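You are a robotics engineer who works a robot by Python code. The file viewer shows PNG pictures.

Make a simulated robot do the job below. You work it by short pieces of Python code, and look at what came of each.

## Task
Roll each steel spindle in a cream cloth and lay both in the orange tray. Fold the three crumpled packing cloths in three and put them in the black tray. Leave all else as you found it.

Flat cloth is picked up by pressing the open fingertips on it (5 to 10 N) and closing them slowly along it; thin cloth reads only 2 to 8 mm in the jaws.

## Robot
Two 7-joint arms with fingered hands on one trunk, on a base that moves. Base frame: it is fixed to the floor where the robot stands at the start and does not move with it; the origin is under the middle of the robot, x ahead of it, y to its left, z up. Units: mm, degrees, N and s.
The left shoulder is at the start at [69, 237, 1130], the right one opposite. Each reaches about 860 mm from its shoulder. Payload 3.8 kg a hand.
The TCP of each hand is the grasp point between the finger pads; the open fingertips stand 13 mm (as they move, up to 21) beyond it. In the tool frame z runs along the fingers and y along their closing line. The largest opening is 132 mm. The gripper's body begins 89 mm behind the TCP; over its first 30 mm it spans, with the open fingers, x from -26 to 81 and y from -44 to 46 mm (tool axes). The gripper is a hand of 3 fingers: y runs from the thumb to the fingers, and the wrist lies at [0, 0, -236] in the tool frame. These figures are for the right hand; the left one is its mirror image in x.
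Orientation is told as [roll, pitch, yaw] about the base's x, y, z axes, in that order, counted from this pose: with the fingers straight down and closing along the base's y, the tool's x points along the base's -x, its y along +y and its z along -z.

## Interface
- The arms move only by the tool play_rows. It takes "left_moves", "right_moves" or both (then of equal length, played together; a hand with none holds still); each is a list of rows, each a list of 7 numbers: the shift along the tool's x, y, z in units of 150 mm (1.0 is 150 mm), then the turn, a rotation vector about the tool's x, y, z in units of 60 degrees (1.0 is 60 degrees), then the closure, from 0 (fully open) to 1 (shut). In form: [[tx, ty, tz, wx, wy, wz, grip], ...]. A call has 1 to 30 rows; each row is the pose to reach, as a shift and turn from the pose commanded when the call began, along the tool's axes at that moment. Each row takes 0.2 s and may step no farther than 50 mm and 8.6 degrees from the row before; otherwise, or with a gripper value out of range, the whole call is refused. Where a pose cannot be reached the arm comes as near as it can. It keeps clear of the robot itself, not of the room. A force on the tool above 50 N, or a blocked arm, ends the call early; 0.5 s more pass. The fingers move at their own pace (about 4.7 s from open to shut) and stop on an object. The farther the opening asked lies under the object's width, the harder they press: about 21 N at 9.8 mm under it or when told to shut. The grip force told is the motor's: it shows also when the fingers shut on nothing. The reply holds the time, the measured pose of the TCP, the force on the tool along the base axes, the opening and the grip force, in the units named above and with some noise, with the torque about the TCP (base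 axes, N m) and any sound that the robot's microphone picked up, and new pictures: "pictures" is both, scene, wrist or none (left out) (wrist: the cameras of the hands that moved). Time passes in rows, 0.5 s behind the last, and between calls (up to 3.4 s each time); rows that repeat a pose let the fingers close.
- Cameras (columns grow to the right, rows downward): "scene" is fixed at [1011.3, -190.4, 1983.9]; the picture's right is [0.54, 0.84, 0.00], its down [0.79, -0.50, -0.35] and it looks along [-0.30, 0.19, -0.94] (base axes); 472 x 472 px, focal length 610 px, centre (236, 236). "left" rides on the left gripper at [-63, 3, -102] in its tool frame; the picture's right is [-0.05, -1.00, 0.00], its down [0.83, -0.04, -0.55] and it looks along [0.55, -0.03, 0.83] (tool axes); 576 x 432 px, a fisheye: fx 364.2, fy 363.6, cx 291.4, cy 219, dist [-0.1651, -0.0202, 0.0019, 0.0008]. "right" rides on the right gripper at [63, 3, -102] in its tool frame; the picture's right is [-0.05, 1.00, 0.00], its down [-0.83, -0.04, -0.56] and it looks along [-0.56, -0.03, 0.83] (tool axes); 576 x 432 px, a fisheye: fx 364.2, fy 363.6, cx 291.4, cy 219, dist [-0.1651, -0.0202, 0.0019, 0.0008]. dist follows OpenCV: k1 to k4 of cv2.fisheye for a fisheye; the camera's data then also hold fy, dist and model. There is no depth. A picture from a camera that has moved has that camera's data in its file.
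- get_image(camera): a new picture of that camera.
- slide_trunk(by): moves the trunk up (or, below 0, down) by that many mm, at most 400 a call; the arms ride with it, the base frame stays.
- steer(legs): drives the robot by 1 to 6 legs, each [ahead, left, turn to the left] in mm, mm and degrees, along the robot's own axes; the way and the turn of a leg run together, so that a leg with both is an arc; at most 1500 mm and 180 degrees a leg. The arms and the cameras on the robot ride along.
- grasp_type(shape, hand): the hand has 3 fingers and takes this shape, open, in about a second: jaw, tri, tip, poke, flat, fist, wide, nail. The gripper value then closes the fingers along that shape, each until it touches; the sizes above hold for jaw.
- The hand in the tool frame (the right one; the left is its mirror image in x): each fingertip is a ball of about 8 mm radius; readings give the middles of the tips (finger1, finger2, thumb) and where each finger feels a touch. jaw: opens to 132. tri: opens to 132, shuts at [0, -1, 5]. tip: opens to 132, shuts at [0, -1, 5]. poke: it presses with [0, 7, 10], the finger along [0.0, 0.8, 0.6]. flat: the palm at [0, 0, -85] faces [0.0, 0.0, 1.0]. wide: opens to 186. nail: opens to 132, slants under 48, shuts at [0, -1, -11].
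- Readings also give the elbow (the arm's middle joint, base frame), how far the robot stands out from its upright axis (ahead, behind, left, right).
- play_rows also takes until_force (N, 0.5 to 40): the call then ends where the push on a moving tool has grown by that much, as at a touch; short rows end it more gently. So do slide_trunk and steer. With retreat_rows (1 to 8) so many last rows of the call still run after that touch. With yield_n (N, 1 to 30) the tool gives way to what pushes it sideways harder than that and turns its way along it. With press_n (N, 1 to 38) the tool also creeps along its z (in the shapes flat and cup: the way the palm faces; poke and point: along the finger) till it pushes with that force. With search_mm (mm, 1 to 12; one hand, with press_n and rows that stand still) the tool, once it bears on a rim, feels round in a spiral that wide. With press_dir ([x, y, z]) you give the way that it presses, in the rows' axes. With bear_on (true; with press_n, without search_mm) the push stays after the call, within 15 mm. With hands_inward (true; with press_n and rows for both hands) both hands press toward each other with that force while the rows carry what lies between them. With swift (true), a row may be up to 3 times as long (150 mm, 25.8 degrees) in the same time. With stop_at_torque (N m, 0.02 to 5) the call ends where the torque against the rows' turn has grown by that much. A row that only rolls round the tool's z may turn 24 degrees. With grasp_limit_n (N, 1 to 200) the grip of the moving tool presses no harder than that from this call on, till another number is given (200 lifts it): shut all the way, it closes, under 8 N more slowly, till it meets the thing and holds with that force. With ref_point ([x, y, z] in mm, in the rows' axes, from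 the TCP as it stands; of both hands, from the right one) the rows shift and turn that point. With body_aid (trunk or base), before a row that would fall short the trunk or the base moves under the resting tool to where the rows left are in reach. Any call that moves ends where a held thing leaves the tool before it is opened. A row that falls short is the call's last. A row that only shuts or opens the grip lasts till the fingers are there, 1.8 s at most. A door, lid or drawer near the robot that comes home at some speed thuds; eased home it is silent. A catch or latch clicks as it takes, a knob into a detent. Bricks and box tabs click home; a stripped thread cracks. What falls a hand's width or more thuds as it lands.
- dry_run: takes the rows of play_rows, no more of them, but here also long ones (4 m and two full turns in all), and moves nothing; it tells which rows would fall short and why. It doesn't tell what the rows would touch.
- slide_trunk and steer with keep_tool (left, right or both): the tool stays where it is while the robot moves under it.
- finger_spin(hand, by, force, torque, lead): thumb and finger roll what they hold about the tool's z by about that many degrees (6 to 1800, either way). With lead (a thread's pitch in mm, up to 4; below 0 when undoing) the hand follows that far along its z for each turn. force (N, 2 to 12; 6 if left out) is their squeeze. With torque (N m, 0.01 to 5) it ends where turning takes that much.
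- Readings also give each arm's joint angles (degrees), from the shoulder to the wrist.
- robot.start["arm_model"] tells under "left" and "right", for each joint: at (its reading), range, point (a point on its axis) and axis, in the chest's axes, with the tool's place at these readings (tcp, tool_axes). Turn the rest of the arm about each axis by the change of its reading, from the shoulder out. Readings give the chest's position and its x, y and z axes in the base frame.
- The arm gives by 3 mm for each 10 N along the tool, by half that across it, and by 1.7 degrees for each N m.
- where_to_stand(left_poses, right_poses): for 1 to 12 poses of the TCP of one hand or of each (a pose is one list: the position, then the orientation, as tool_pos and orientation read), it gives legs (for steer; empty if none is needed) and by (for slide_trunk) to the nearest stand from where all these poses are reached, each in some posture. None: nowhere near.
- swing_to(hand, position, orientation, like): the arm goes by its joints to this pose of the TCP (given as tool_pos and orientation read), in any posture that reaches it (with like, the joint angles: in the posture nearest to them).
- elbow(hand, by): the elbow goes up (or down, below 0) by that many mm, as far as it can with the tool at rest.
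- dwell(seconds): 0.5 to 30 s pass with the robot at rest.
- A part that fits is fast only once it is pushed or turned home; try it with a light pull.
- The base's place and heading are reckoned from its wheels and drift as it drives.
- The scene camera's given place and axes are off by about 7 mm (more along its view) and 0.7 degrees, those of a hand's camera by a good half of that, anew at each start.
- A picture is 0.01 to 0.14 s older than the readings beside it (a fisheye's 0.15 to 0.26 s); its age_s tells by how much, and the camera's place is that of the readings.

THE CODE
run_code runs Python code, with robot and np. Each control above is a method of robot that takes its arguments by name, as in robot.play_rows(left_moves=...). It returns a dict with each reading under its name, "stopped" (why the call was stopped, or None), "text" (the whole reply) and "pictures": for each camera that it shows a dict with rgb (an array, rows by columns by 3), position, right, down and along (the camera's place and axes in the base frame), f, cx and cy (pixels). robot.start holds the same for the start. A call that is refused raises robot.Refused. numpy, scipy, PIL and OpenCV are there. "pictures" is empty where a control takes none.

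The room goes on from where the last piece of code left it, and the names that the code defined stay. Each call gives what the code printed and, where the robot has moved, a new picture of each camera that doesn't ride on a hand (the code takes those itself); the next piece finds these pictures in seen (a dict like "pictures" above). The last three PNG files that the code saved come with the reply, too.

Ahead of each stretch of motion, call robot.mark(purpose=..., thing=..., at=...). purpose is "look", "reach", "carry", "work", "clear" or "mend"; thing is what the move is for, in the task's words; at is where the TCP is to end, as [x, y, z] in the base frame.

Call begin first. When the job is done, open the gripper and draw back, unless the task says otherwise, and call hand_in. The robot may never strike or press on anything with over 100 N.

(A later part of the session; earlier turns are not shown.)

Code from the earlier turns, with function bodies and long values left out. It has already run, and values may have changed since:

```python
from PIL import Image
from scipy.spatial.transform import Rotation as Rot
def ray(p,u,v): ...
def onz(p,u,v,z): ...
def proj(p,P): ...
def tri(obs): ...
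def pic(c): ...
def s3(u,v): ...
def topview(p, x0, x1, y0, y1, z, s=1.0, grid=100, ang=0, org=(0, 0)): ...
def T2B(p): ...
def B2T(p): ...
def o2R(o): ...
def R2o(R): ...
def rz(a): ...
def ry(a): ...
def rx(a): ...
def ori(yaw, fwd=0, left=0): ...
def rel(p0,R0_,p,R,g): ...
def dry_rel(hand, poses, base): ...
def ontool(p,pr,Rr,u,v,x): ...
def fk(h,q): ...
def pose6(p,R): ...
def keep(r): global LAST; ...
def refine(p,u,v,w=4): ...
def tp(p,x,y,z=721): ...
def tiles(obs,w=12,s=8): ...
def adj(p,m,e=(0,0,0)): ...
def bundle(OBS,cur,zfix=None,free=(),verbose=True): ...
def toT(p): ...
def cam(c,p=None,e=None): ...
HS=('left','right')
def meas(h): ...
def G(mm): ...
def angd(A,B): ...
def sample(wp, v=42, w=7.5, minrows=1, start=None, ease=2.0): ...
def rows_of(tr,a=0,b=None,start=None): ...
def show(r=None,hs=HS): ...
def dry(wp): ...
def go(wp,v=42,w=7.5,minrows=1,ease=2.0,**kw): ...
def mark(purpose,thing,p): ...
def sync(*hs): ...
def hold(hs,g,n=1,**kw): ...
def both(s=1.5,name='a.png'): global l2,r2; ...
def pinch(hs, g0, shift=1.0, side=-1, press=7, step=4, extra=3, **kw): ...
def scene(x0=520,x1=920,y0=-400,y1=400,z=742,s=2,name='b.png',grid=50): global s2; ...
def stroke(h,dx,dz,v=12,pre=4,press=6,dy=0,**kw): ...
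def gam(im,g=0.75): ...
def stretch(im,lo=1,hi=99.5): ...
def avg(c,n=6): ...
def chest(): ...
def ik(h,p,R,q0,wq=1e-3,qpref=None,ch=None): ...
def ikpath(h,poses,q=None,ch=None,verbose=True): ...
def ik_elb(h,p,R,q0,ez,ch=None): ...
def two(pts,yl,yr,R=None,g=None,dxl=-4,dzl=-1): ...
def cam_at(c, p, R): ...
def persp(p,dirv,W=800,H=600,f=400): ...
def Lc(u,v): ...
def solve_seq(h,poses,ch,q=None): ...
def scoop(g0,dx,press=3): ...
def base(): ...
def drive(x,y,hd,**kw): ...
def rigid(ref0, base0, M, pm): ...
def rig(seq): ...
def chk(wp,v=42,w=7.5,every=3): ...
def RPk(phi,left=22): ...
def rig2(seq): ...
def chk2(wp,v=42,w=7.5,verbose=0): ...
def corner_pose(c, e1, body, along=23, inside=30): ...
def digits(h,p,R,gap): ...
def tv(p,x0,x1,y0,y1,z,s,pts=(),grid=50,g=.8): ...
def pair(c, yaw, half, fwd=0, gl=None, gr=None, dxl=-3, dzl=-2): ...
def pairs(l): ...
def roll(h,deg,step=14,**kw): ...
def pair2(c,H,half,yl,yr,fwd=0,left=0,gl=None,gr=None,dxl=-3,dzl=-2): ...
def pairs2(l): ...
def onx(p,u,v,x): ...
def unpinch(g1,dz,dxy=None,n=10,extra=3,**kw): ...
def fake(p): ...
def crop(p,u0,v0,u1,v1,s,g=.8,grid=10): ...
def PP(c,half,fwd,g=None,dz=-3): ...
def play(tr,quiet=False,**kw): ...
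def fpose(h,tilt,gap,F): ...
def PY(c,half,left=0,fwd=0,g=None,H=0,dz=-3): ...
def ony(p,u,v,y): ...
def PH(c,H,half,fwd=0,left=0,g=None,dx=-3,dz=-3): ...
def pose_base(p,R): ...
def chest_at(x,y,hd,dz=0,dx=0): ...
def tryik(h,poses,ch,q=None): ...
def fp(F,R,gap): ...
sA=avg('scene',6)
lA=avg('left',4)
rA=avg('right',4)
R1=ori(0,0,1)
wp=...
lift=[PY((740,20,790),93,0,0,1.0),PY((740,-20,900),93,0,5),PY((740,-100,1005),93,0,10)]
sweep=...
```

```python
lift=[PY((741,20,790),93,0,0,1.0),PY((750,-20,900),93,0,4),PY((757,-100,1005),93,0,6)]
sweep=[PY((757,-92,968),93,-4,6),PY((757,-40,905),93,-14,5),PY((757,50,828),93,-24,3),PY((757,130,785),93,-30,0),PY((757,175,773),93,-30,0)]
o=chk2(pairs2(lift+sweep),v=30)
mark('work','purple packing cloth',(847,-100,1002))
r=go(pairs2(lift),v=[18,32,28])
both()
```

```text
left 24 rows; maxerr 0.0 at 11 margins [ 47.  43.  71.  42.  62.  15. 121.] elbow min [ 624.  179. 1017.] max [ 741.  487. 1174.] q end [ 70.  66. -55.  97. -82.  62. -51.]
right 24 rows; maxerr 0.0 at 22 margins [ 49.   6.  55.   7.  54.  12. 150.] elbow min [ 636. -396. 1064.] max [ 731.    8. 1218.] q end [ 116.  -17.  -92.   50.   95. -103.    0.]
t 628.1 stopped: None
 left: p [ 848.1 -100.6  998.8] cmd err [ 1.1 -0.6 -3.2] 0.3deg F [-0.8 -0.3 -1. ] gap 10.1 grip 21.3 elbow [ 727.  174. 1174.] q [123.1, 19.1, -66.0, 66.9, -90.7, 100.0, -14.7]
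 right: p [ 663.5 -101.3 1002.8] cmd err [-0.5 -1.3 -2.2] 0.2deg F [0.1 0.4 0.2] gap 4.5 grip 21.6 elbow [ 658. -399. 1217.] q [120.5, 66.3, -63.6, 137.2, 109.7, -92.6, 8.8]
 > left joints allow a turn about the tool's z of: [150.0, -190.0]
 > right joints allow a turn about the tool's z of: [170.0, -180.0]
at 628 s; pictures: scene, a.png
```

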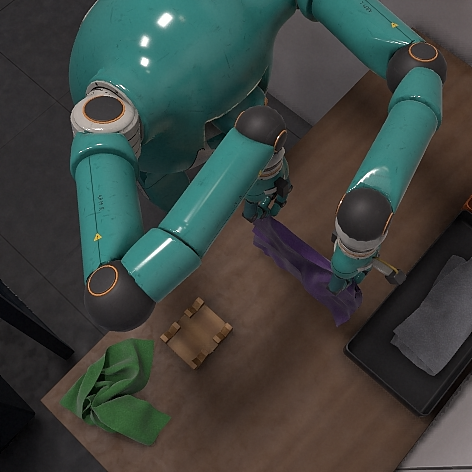

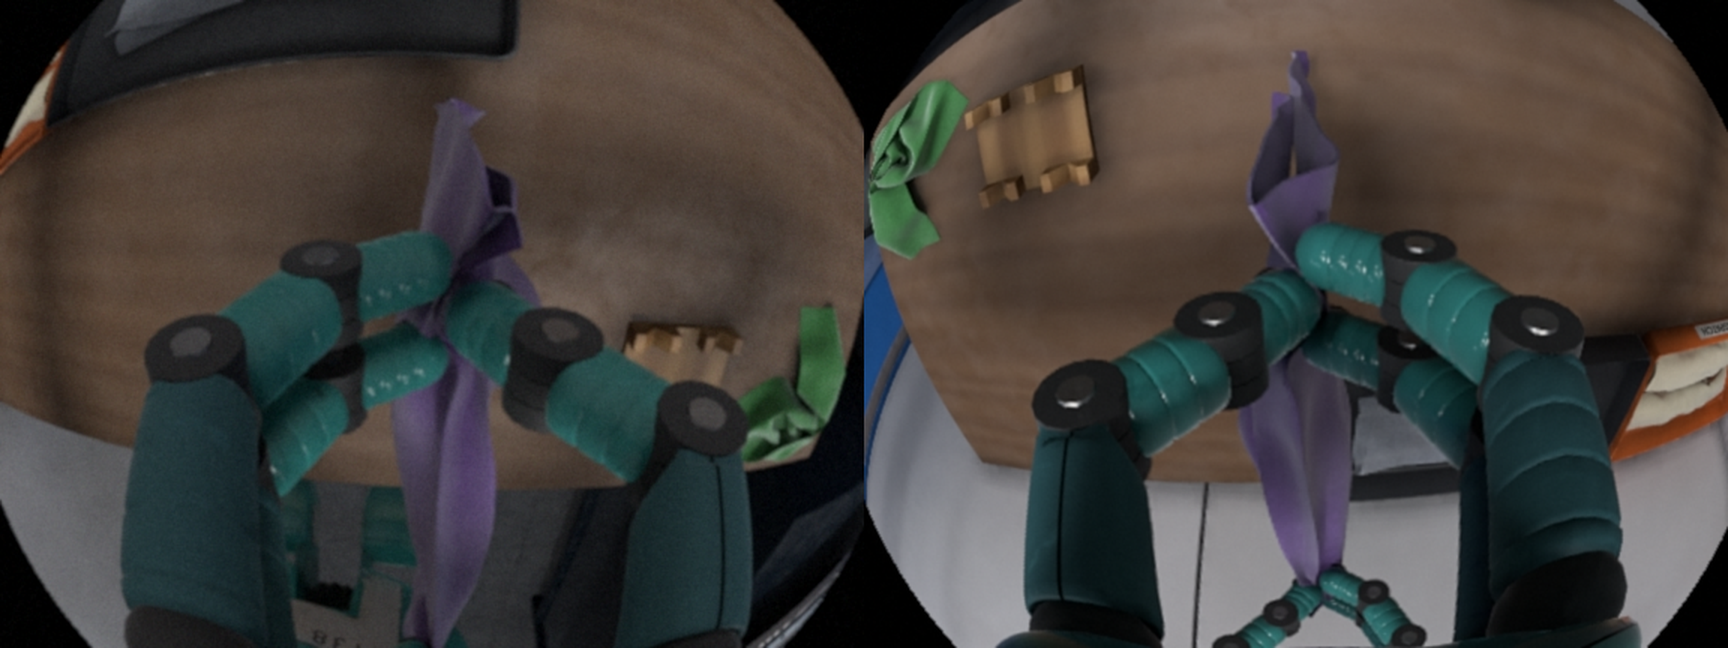

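```python
sA=avg('scene',6); lA=avg('left',4); rA=avg('right',4)
a=crop(sA,235,195,385,345,6)
Image.fromarray(a).save('a.png')
b=np.hstack([crop(lA,250,40,380,230,5),crop(rA,230,10,360,200,5)])
Image.fromarray(b).save('b.png')
```

```text
at 630 s; pictures: a.png, b.png
```

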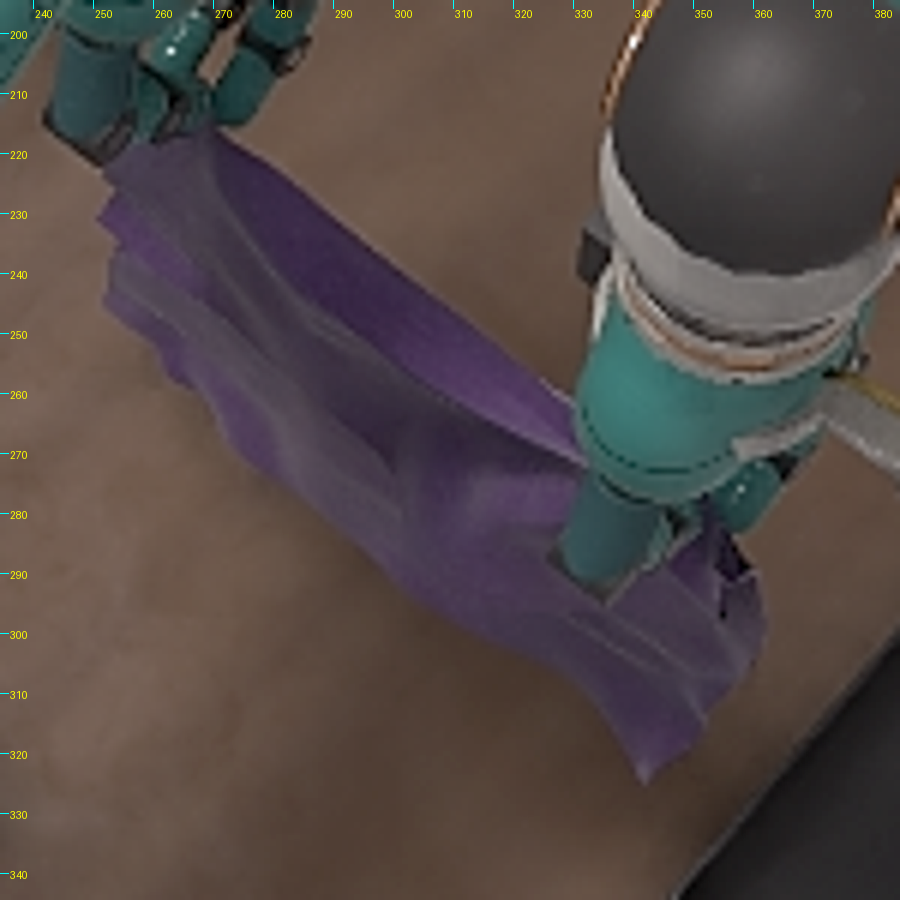

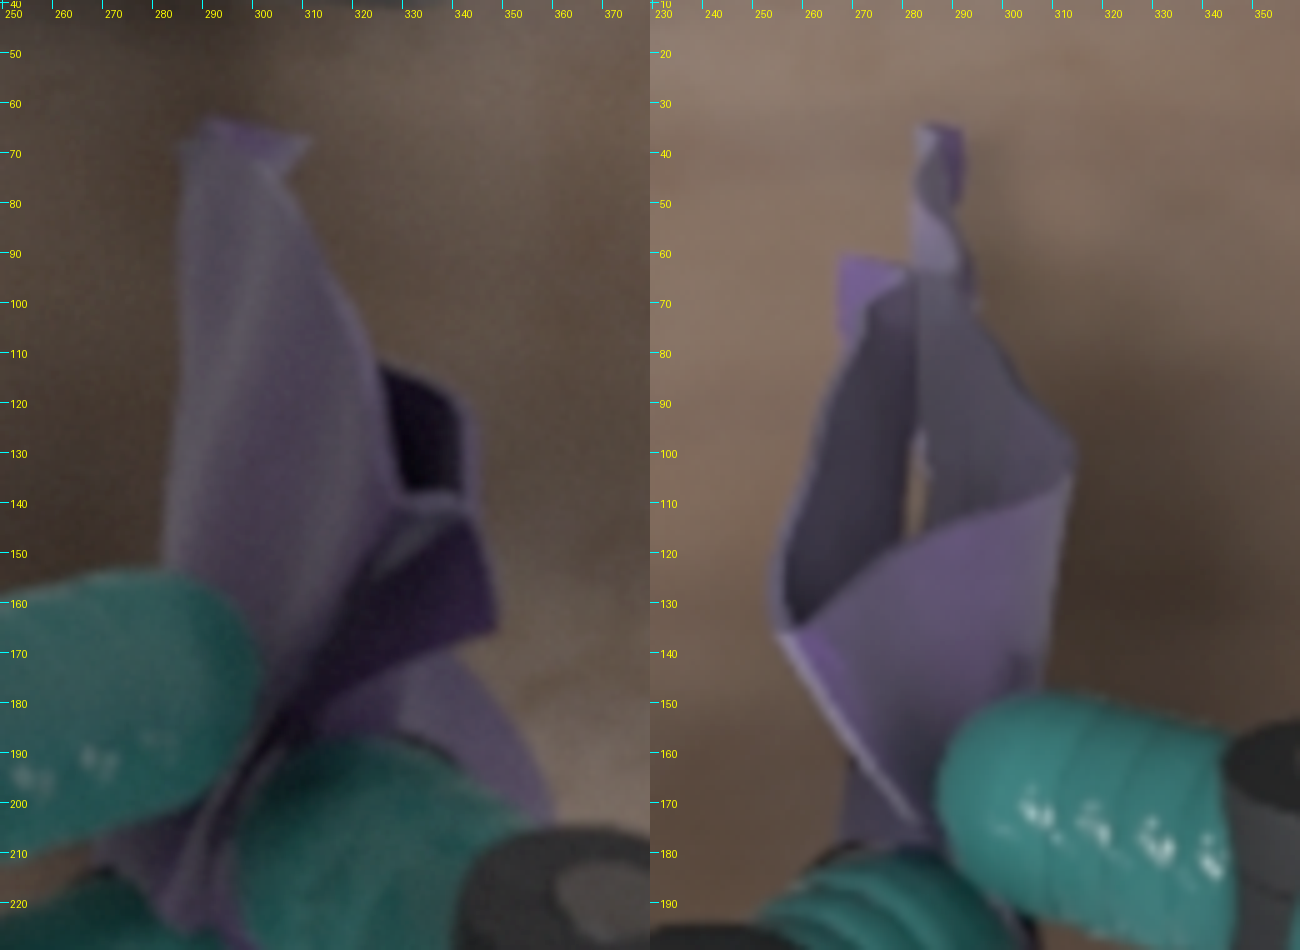

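```python
print('B far',tri([(sA,341.7,324.5),(lA,311,67.5)]))
print('B near',tri([(sA,252,245),(rA,283,35)]),tri([(sA,252,245),(rA,291,36)]))
print('A near',tri([(sA,250.5,230.5),(rA,267.5,60.5)]))
for uv in [(352,314),(359,307),(343,306)]:
    print('scene',uv,ony(sA,*uv,-105).round(0))
for uv in [(300,293),(320,304),(280,274),(265,258),(300,274),(268,245)]:
    print('scene',uv,ony(sA,*uv,-102).round(0))
```

```text
B far (array([ 888.8, -112.6,  810.2]), [0.2, 0.2])
B near (array([ 642.2, -104.3,  787.6]), [2.2, 2.2]) (array([ 642.6, -100. ,  781.7]), [1.0, 1.0])
A near (array([ 643.2, -111.9,  885.4]), [2.2, 2.2])
scene (352, 314) [ 893. -105.  883.]
scene (359, 307) [ 896. -105.  942.]
scene (343, 306) [ 871. -105.  885.]
scene (300, 293) [ 780. -102.  747.]
scene (320, 304) [ 829. -102.  783.]
scene (280, 274) [ 723. -102.  757.]
scene (265, 258) [ 680. -102.  775.]
scene (300, 274) [ 768. -102.  852.]
scene (268, 245) [ 684. -102.  861.]
at 630 s; pictures: none, as the robot has not moved
```

```python
sweep=[PY((757,-94,962),93,-4,6,1.0),PY((757,-42,900),93,-14,5),PY((757,48,826),93,-24,3),PY((757,128,785),93,-30,0),PY((757,172,773),93,-30,0)]
mark('work','purple packing cloth',(847,172,770))
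r=go(pairs2(sweep),v=[20,26,26,22,16])
sA=avg('scene',4); lA=avg('left',3); rA=avg('right',3)
Image.fromarray(np.hstack([lA['rgb'],rA['rgb']])).resize((int(1152*1.4),int(432*1.4)),Image.LANCZOS).save('a.png')
Image.fromarray(np.hstack([np.array(tv(p,590,920,-120,240,745,1.7)) for p in (sA,lA,rA)])).save('b.png')
```

```text
t 634.4 stopped: None
 left: p [846.6 171.8 766.8] cmd err [-0.4 -0.2 -3.2] 0.5deg F [-2.2 -0.6 -0.5] gap 9.4 grip 21.2 elbow [ 625.  485. 1018.] q [69.9, 65.1, -55.0, 97.0, -82.6, 61.8, -50.0]
 right: p [664.1 169.4 769.2] cmd err [ 0.1 -2.6 -3.8] 0.3deg F [ 2.3  0.8 -0.3] gap 4.5 grip 20.6 elbow [ 639.    3. 1060.] q [114.1, -16.6, -91.9, 51.5, 93.0, -103.1, 1.0]
 > left joints allow a turn about the tool's z of: [120.0, -220.0]
 > right joints allow a turn about the tool's z of: [170.0, -170.0]
at 634 s; pictures: scene, a.png, b.png
```

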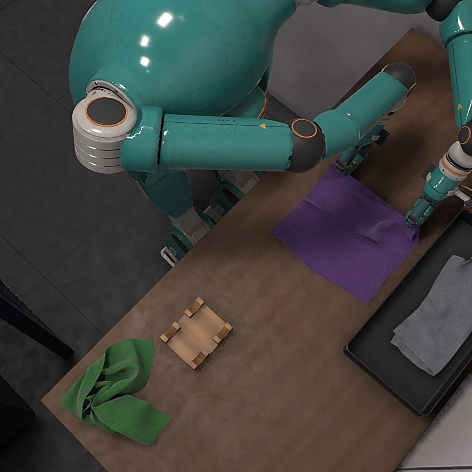

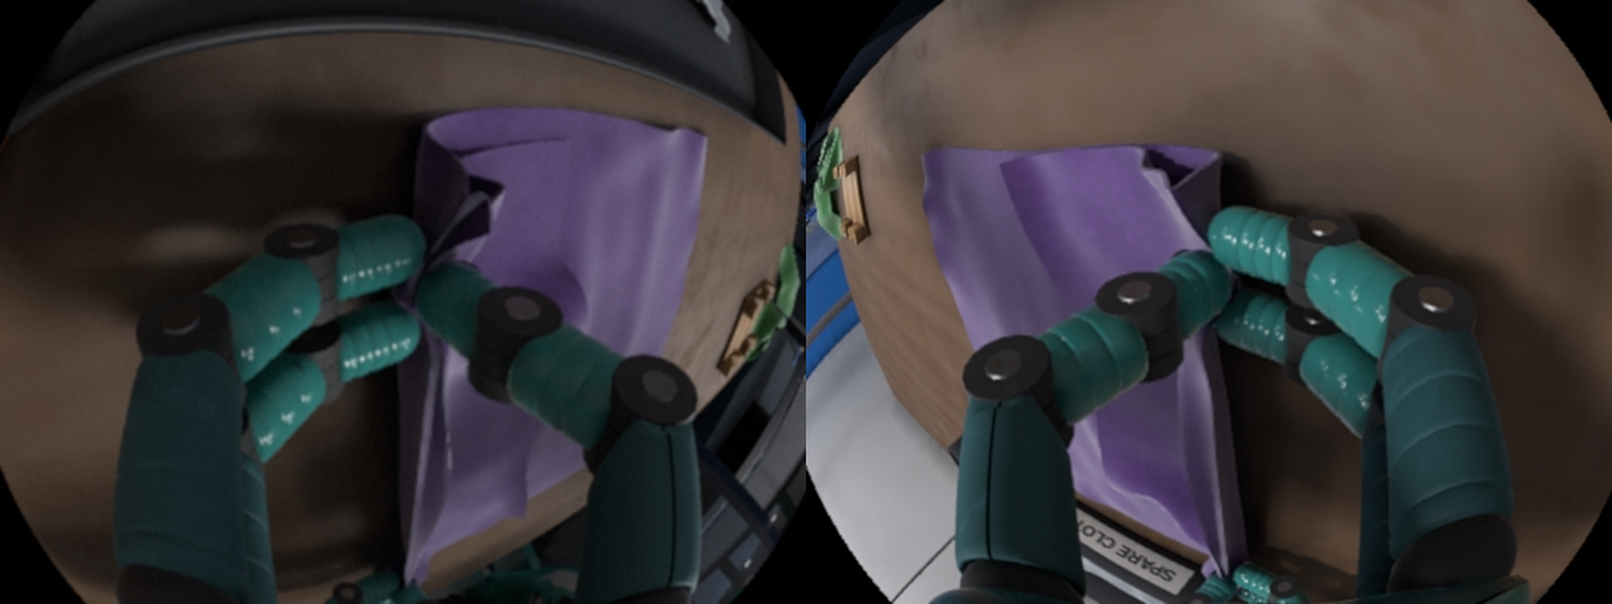

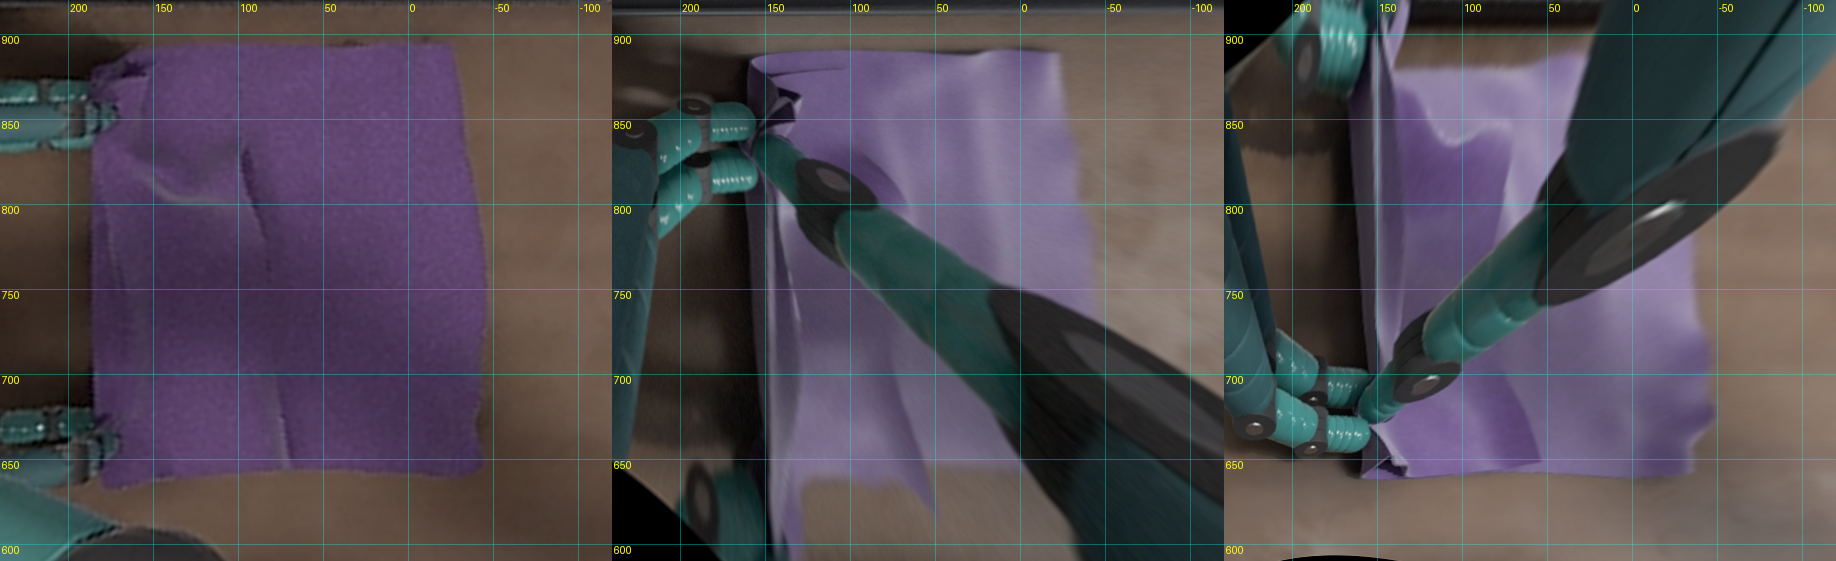

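```python
mark('clear','purple packing cloth',(847,130,832))
r=hold(HS,G(20),4,quiet=True)
rel=[PY((757,202,773),93,-17,0,G(20)),PY((757,204,800),93,-10,0,G(34)),PY((757,130,838),93,-2,0,G(56))]
r=go(pairs2(rel),v=[12,16,30])
sA=avg('scene',4); lA=avg('left',3); rA=avg('right',3)
Image.fromarray(np.hstack([lA['rgb'],rA['rgb']])).resize((int(1152*1.4),int(432*1.4)),Image.LANCZOS).save('a.png')
Image.fromarray(np.hstack([np.array(tv(p,590,920,-120,240,745,1.7)) for p in (sA,lA,rA)])).save('b.png')
```

```text
Traceback (most recent call last):
  File "code242", line 5, in <module>
    r=go(pairs2(rel),v=[12,16,30])
  File "code11", line 63, in go
    def go(wp,v=42,w=7.5,minrows=1,ease=2.0,**kw): return play(sample(wp,v,w,minrows,ease=ease),**kw)
                                                          ~~~~^^^^^^^^^^^^^^^^^^^^^^^^^^^^^^^^^^^^^^^
  File "code174", line 4, in play
    r=keep(robot.play_rows(**rows_of(tr,a,b),**kw))
                             ~~~~~~~^^^^^^^^
  File "code11", line 34, in rows_of
    return {h+'_moves':[rel(start[h][0],start[h][1],p,R,g) for p,R,g in l[a:b]] for h,l in tr.items()}
                        ~~~^^^^^^^^^^^^^^^^^^^^^^^^^^^^^^^
TypeError: 'list' object is not callable
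at 636 s; pictures: scene
```

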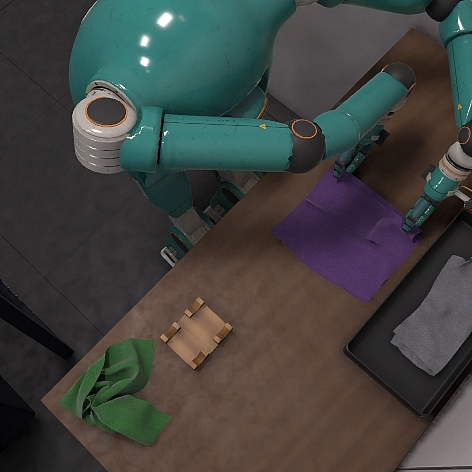

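```python
import linecache
wprel=rel
def rel(p0,R0_,p,R,g):
    return list(R0_.T@(np.array(p)-p0)/150)+list(np.degrees(Rot.from_matrix(R0_.T@R).as_rotvec())/60)+[float(g)]
def look3(x0=590,x1=920,y0=-120,y1=240,z=745,s=1.7):
    global sA,lA,rA
    sA=avg('scene',4); lA=avg('left',3); rA=avg('right',3)
    Image.fromarray(np.hstack([lA['rgb'],rA['rgb']])).resize((int(1152*1.4),int(432*1.4)),Image.LANCZOS).save('a.png')
    Image.fromarray(np.hstack([np.array(tv(p,x0,x1,y0,y1,z,s)) for p in (sA,lA,rA)])).save('b.png')
mark('clear','purple packing cloth',(847,130,835))
r=go(pairs2(wprel),v=[12,16,30])
look3()
```

```text
t 638.2 stopped: None
 left: p [846.9 129.3 831.8] cmd err [-0.1 -0.7 -3.2] 0.2deg F [-0.1 -0.5 -0.8] gap 54.9 grip 0.0 elbow [ 703.  398. 1067.] q [92.7, 52.5, -64.8, 98.8, -96.4, 89.3, -23.3]
 right: p [663.9 128.3 834.7] cmd err [-0.1 -1.7 -3.3] 0.2deg F [0.  0.4 0.6] gap 55.6 grip 0.0 elbow [ 727. -153. 1109.] q [113.8, 16.8, -81.7, 101.5, 88.8, -84.8, 17.9]
 > left joints allow a turn about the tool's z of: [150.0, -200.0]
 > right joints allow a turn about the tool's z of: [150.0, -190.0]
at 638 s; pictures: scene, a.png, b.png
```

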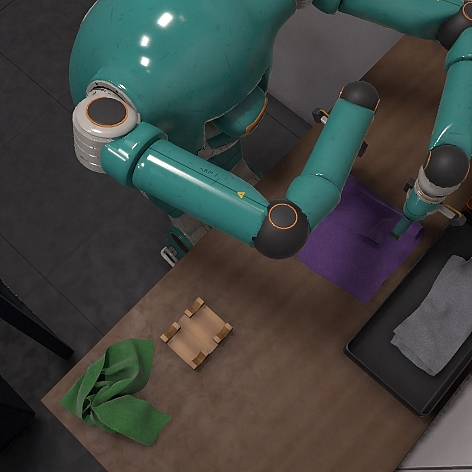

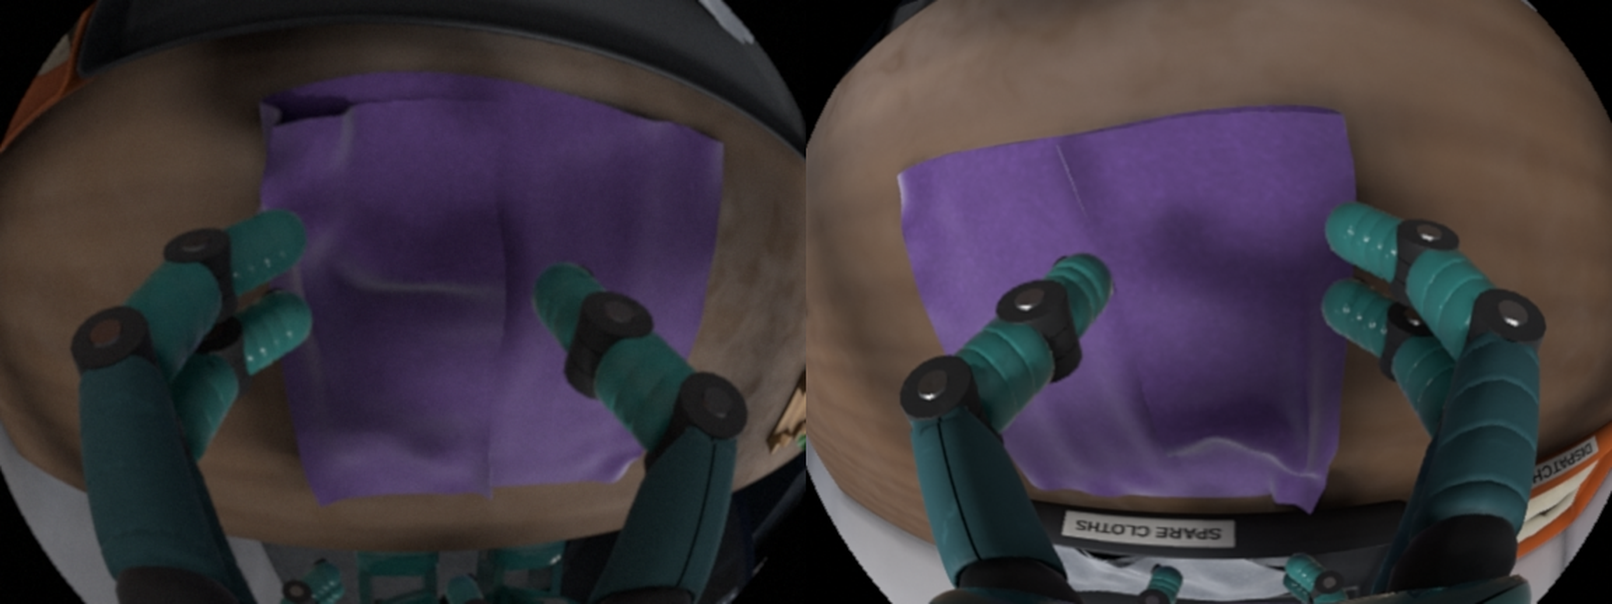

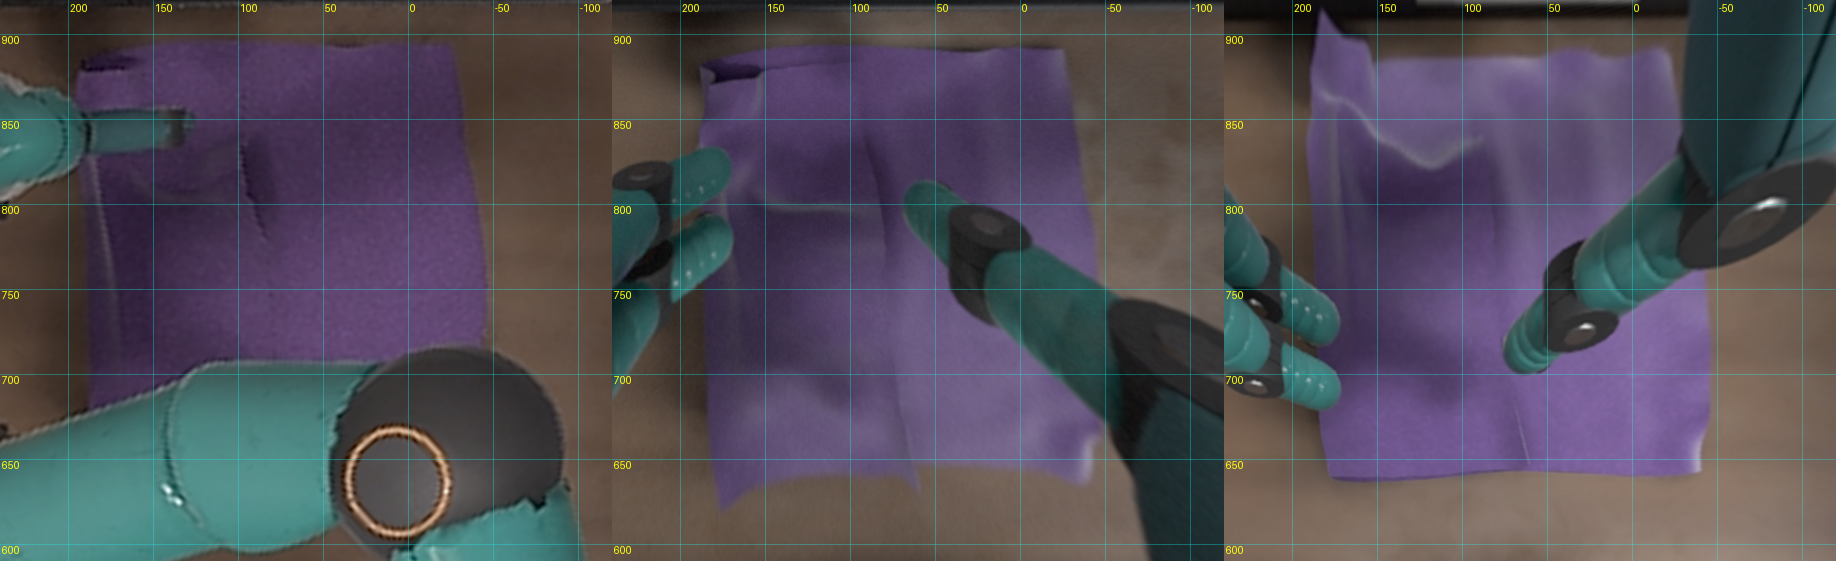

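```python
Rl=ori(0,0,1.8);Rr=ori(0,0,2.4)
mark('reach','purple packing cloth',(858,82,756))
wp={'left':[((857,86,782),Rl,G(62)),((858,82,755),Rl,G(62))],
    'right':[((670,76,785),Rr,G(62)),((671,71,758),Rr,G(62))]}
go(wp,v=[32,14])
r=hold(HS,None,3,press_n=7)
both(name='c.png')
r=pinch(HS,62,shift=0.95,side=-1)
both()
```

```text
t 639.9 stopped: None
 left: p [858.1  80.9 752.6] cmd err [ 0.1 -1.1 -2.4] 0.2deg F [ 0.  -0.3  1. ] gap 60.9 grip 0.2 elbow [ 719.  336. 1026.] q [91.4, 39.5, -71.2, 86.9, -104.5, 85.8, -22.4]
 right: p [670.6  68.7 755.7] cmd err [-0.4 -2.3 -2.3] 0.5deg F [-0.6  1.   3.2] gap 60.9 grip 0.0 elbow [ 730. -223. 1063.] q [104.1, 26.8, -89.1, 111.0, 76.7, -75.6, 17.7]
 > left joints allow a turn about the tool's z of: [150.0, -210.0]
 > right joints allow a turn about the tool's z of: [170.0, -190.0]
t 640.7 stopped: None
 left: p [857.9  81.6 751.8] cmd err [-0.1 -0.4 -3.2] 0.5deg F [-0.2  0.6  5.8] gap 61.6 grip 0.1 elbow [ 719.  338. 1025.] q [91.1, 39.7, -71.1, 87.0, -104.6, 85.4, -22.6]
 right: p [670.3  69.2 755.8] cmd err [-0.7 -1.8 -2.2] 0.7deg F [0.7 1.4 6.3] gap 61.6 grip 0.0 elbow [ 730. -222. 1063.] q [104.2, 26.5, -89.2, 110.9, 76.7, -75.7, 17.7]
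 > left joints allow a turn about the tool's z of: [150.0, -210.0]
 > right joints allow a turn about the tool's z of: [170.0, -190.0]
t 645.0 stopped: None
 left: p [858.   53.4 749.8] cmd err [ 0.1  1.2 -2. ] 0.5deg F [-1.2  1.8  6.7] gap 11.5 grip 20.8 elbow [ 724.  311. 1022.] q [92.6, 35.0, -71.8, 83.3, -105.1, 86.0, -21.2]
 right: p [670.7  41.3 753.6] cmd err [ 0.3  1.5 -2.2] 0.8deg F [0.9 2.8 8.1] gap 8.8 grip 21.2 elbow [ 728. -254. 1064.] q [102.8, 31.8, -89.7, 115.7, 75.0, -74.6, 17.3]
 > left joints allow a turn about the tool's z of: [150.0, -210.0]
 > right joints allow a turn about the tool's z of: [170.0, -190.0]
at 645 s; pictures: scene, c.png, a.png
```

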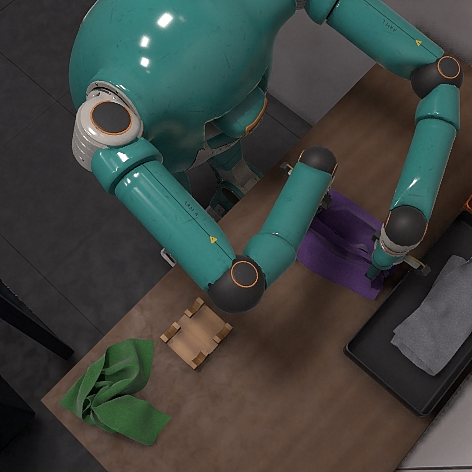

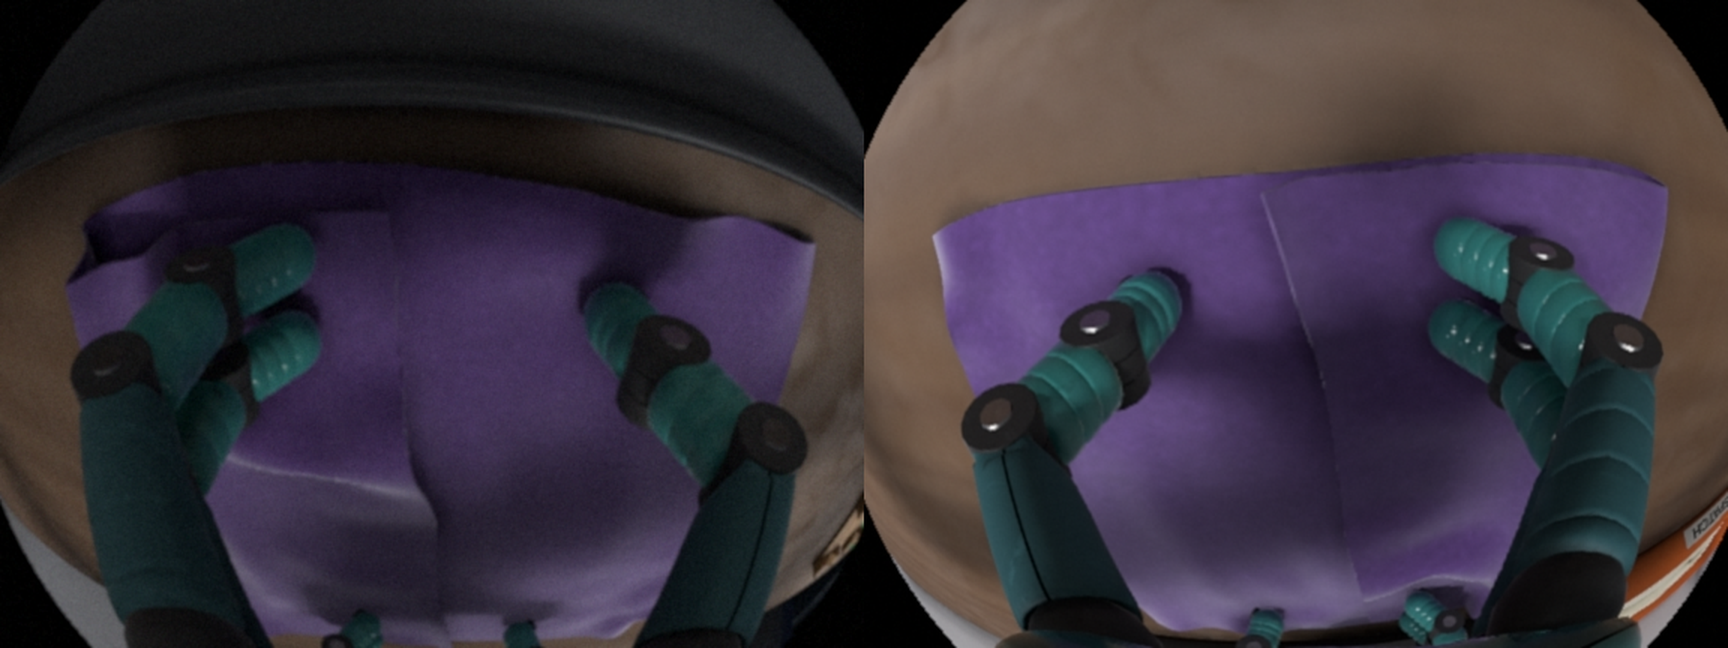

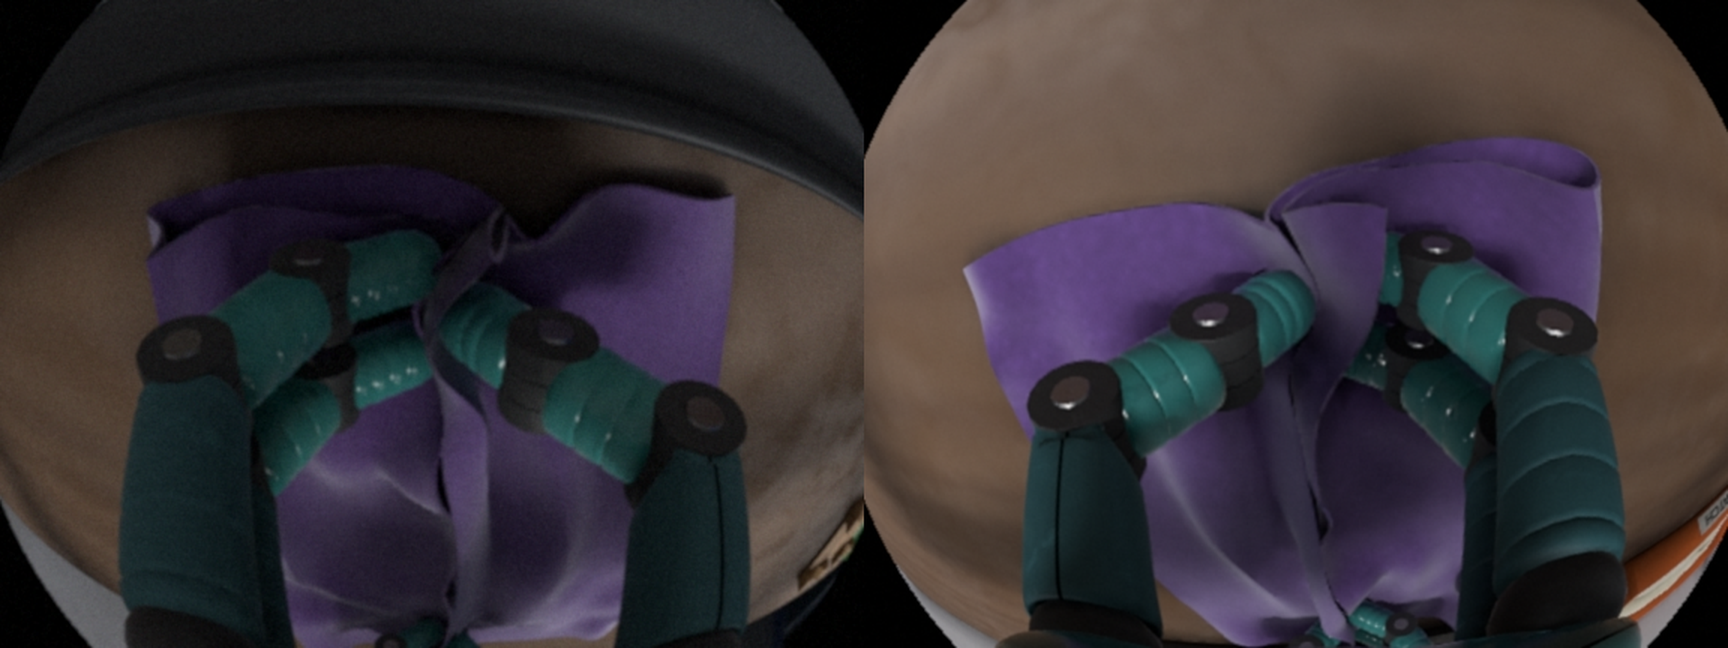

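```python
mark('carry','purple packing cloth',(858,52,797))
r=go(pairs2([PH((766,47,800),3,95.5,0,0,1.0)]),v=14)
both()
```

```text
t 646.5 stopped: None
 left: p [858.5  50.1 793.7] cmd err [ 0.1 -1.9 -3.3] 0.4deg F [-1.7 -0.5 -0.7] gap 9.1 grip 20.7 elbow [ 728.  317. 1043.] q [95.3, 37.2, -68.7, 86.2, -101.5, 89.1, -17.6]
 right: p [670.8  40.3 797. ] cmd err [ 0.2 -1.7 -3. ] 0.4deg F [1.8 0.9 0.2] gap 3.8 grip 21.2 elbow [ 732. -246. 1093.] q [107.6, 32.0, -86.2, 116.9, 81.9, -79.5, 15.2]
 > left joints allow a turn about the tool's z of: [150.0, -200.0]
 > right joints allow a turn about the tool's z of: [160.0, -180.0]
at 646 s; pictures: scene, a.png
```

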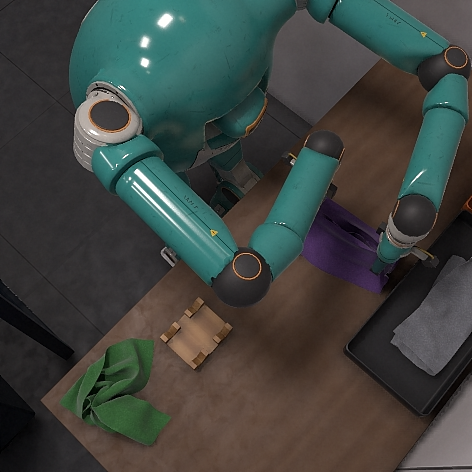

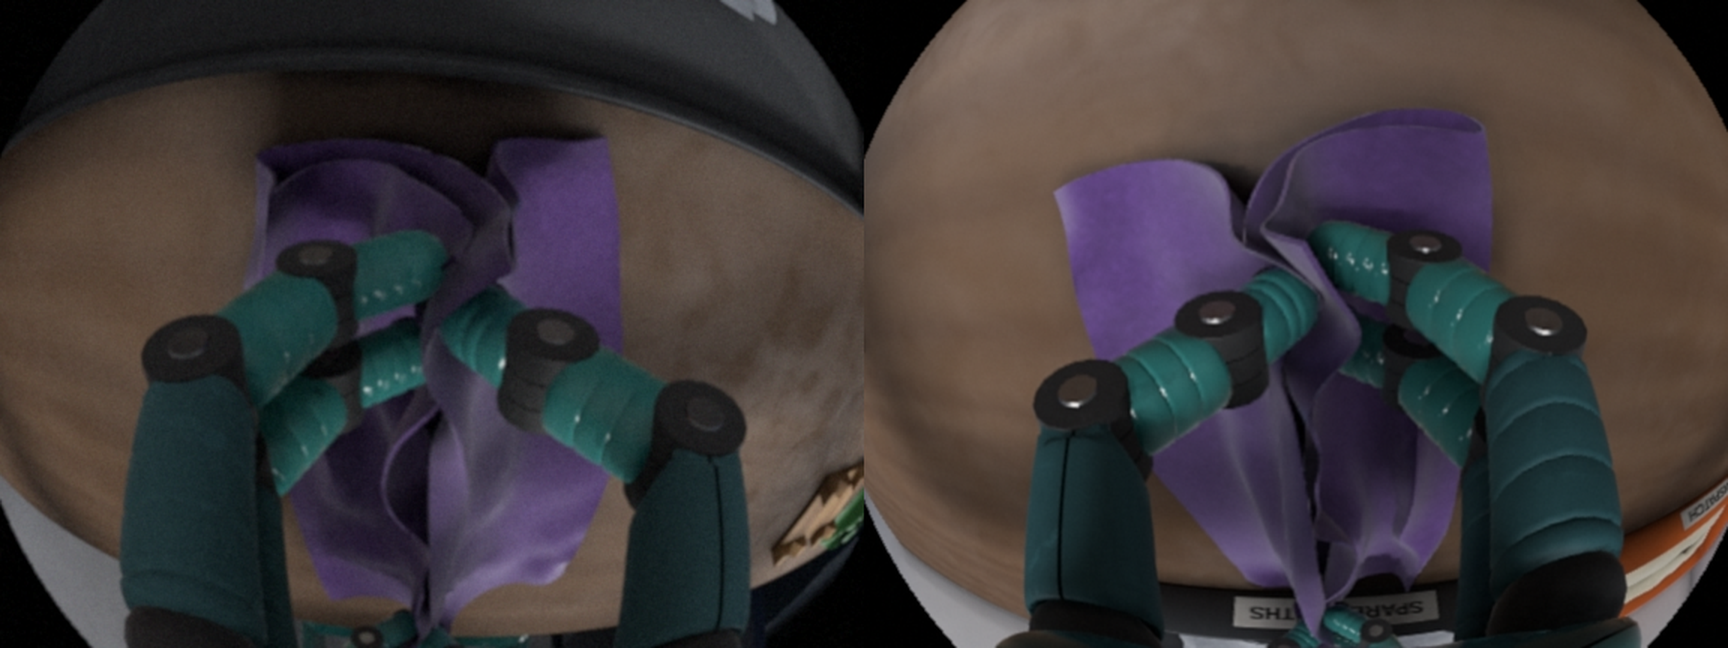

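```python
sA=avg('scene',6); lA=avg('left',6); rA=avg('right',6)
Image.fromarray(crop(rA,190,60,430,432,3,g=.6)).save('a.png')
Image.fromarray(crop(lA,160,80,420,432,3,g=.6)).save('b.png')
Image.fromarray(crop(sA,290,185,410,305,7,g=.6)).save('c.png')
```

```text
at 646 s; pictures: a.png, b.png, c.png
```

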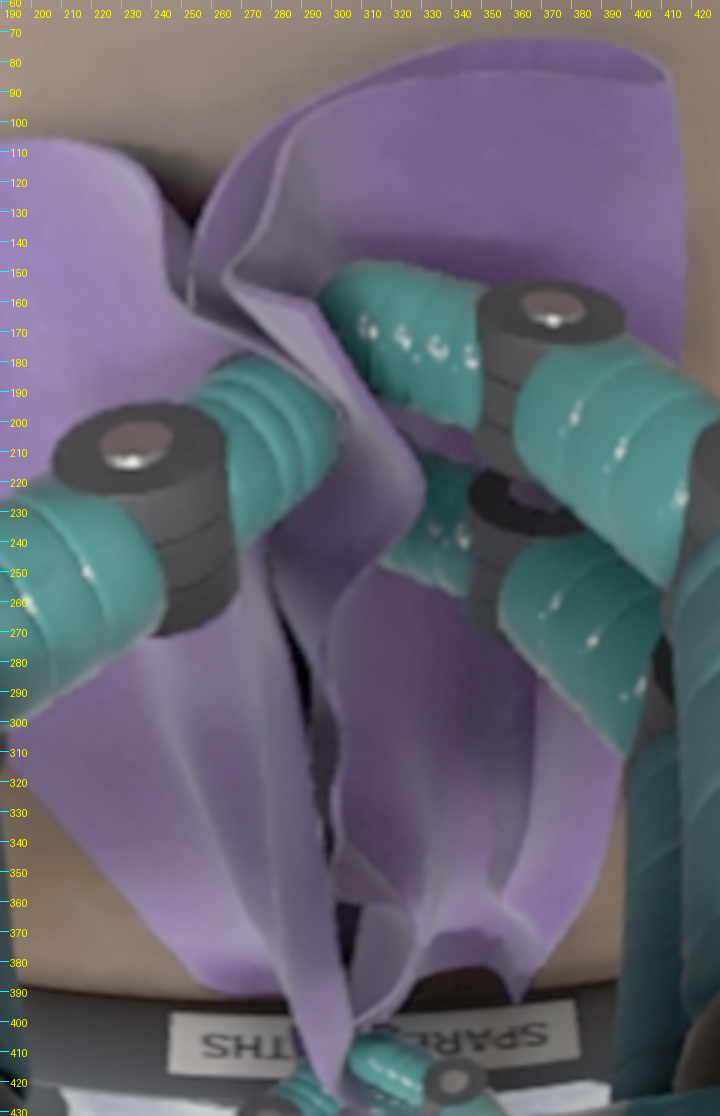

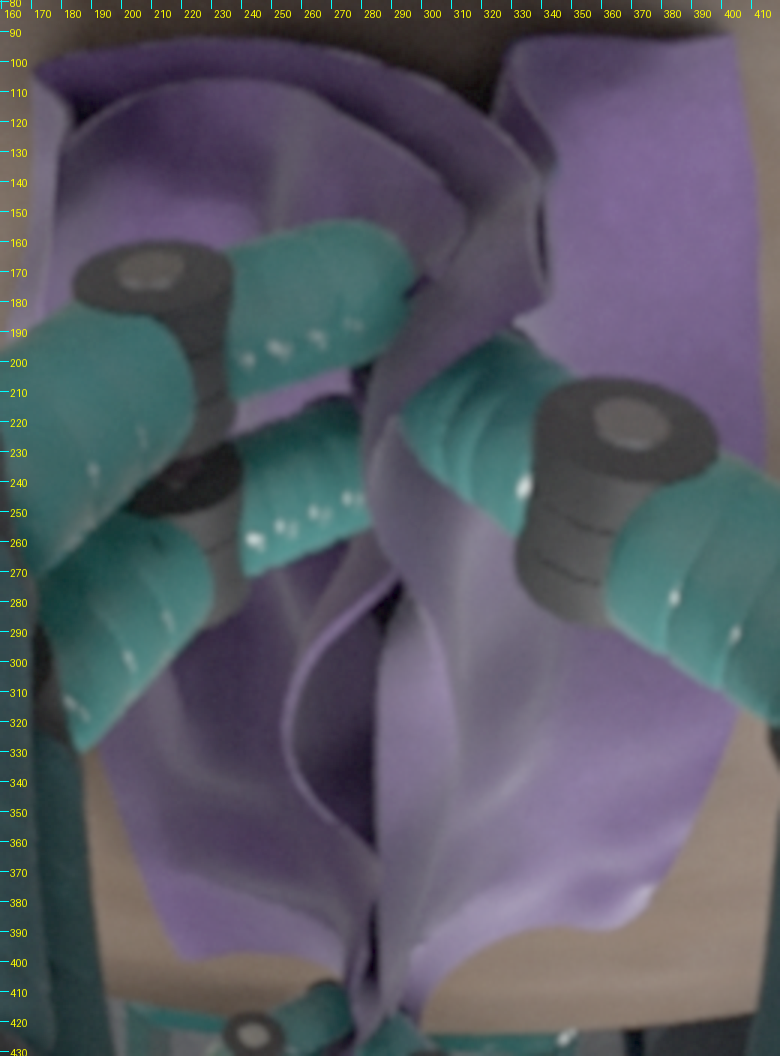

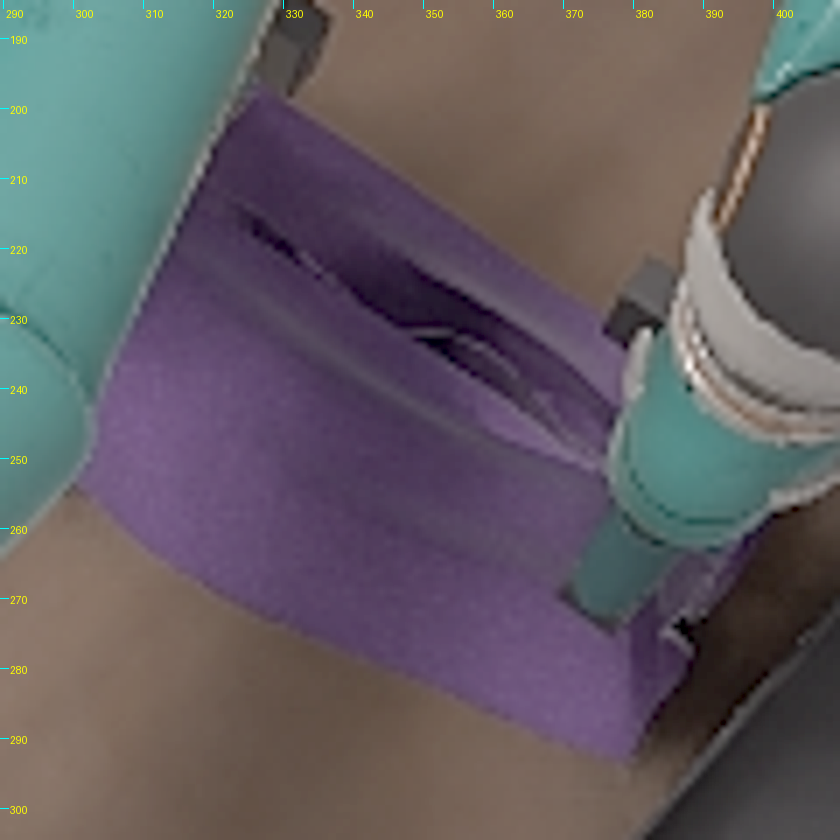

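```python
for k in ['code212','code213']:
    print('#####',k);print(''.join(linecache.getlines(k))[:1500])
carry=pairs2([PH((770,50,885),8,94.5,0,0,1.0,-3,-3),PH((850,62,918),55,94.5,6,0,None,-2,-3),PH((960,70,918),90,94,14,0,None,0,-3),PH((1075,70,893),90,94,24,0,None,0,-3)])
o=chk2(carry,v=30,w=6.5)
```

```text
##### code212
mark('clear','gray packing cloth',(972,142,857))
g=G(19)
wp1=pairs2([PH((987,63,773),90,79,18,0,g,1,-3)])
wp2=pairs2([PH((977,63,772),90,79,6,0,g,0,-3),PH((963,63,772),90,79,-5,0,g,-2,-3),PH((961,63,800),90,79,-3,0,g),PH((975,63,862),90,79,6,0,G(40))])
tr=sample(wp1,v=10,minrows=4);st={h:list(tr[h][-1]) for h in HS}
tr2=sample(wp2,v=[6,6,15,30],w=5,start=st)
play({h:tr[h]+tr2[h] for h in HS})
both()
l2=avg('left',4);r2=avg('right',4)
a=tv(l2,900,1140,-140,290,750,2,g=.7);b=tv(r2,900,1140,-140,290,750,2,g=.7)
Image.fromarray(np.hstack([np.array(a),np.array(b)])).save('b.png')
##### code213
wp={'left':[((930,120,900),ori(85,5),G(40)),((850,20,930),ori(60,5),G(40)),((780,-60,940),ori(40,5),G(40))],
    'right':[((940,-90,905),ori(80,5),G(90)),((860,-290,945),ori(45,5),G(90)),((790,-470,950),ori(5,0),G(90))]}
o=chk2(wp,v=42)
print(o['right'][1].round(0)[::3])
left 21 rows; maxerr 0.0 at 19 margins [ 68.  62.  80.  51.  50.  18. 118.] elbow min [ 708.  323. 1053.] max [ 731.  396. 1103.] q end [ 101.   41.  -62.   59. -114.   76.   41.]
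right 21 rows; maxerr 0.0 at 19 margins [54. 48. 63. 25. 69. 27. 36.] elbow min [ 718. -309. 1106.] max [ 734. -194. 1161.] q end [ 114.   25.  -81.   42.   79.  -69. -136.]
at 646 s; pictures: none, as the robot has not moved
```

```python
mark('carry','purple packing cloth',(995,164,778))
r=go(carry,v=28,w=6.5)
both()
```

```text
t 651.5 stopped: None
 left: p [1075.   163.   886.3] cmd err [ 0.  -1.  -3.7] 0.5deg F [-0.5 -1.1 -0.6] gap 4.2 grip 20.8 elbow [ 731.  327. 1085.] q [100.9, 40.7, -61.8, 58.4, -114.6, 76.2, 40.5]
 right: p [1074.4  -25.6  890.1] cmd err [-0.6 -1.6 -2.9] 0.5deg F [-0.5  1.2 -0.3] gap 3.5 grip 21.1 elbow [ 733. -196. 1118.] q [113.2, 24.6, -79.7, 42.2, 77.9, -69.4, -136.0]
 > left joints allow a turn about the tool's z of: [210.0, -140.0]
 > right joints allow a turn about the tool's z of: [310.0, -30.0]
at 652 s; pictures: scene, a.png
```

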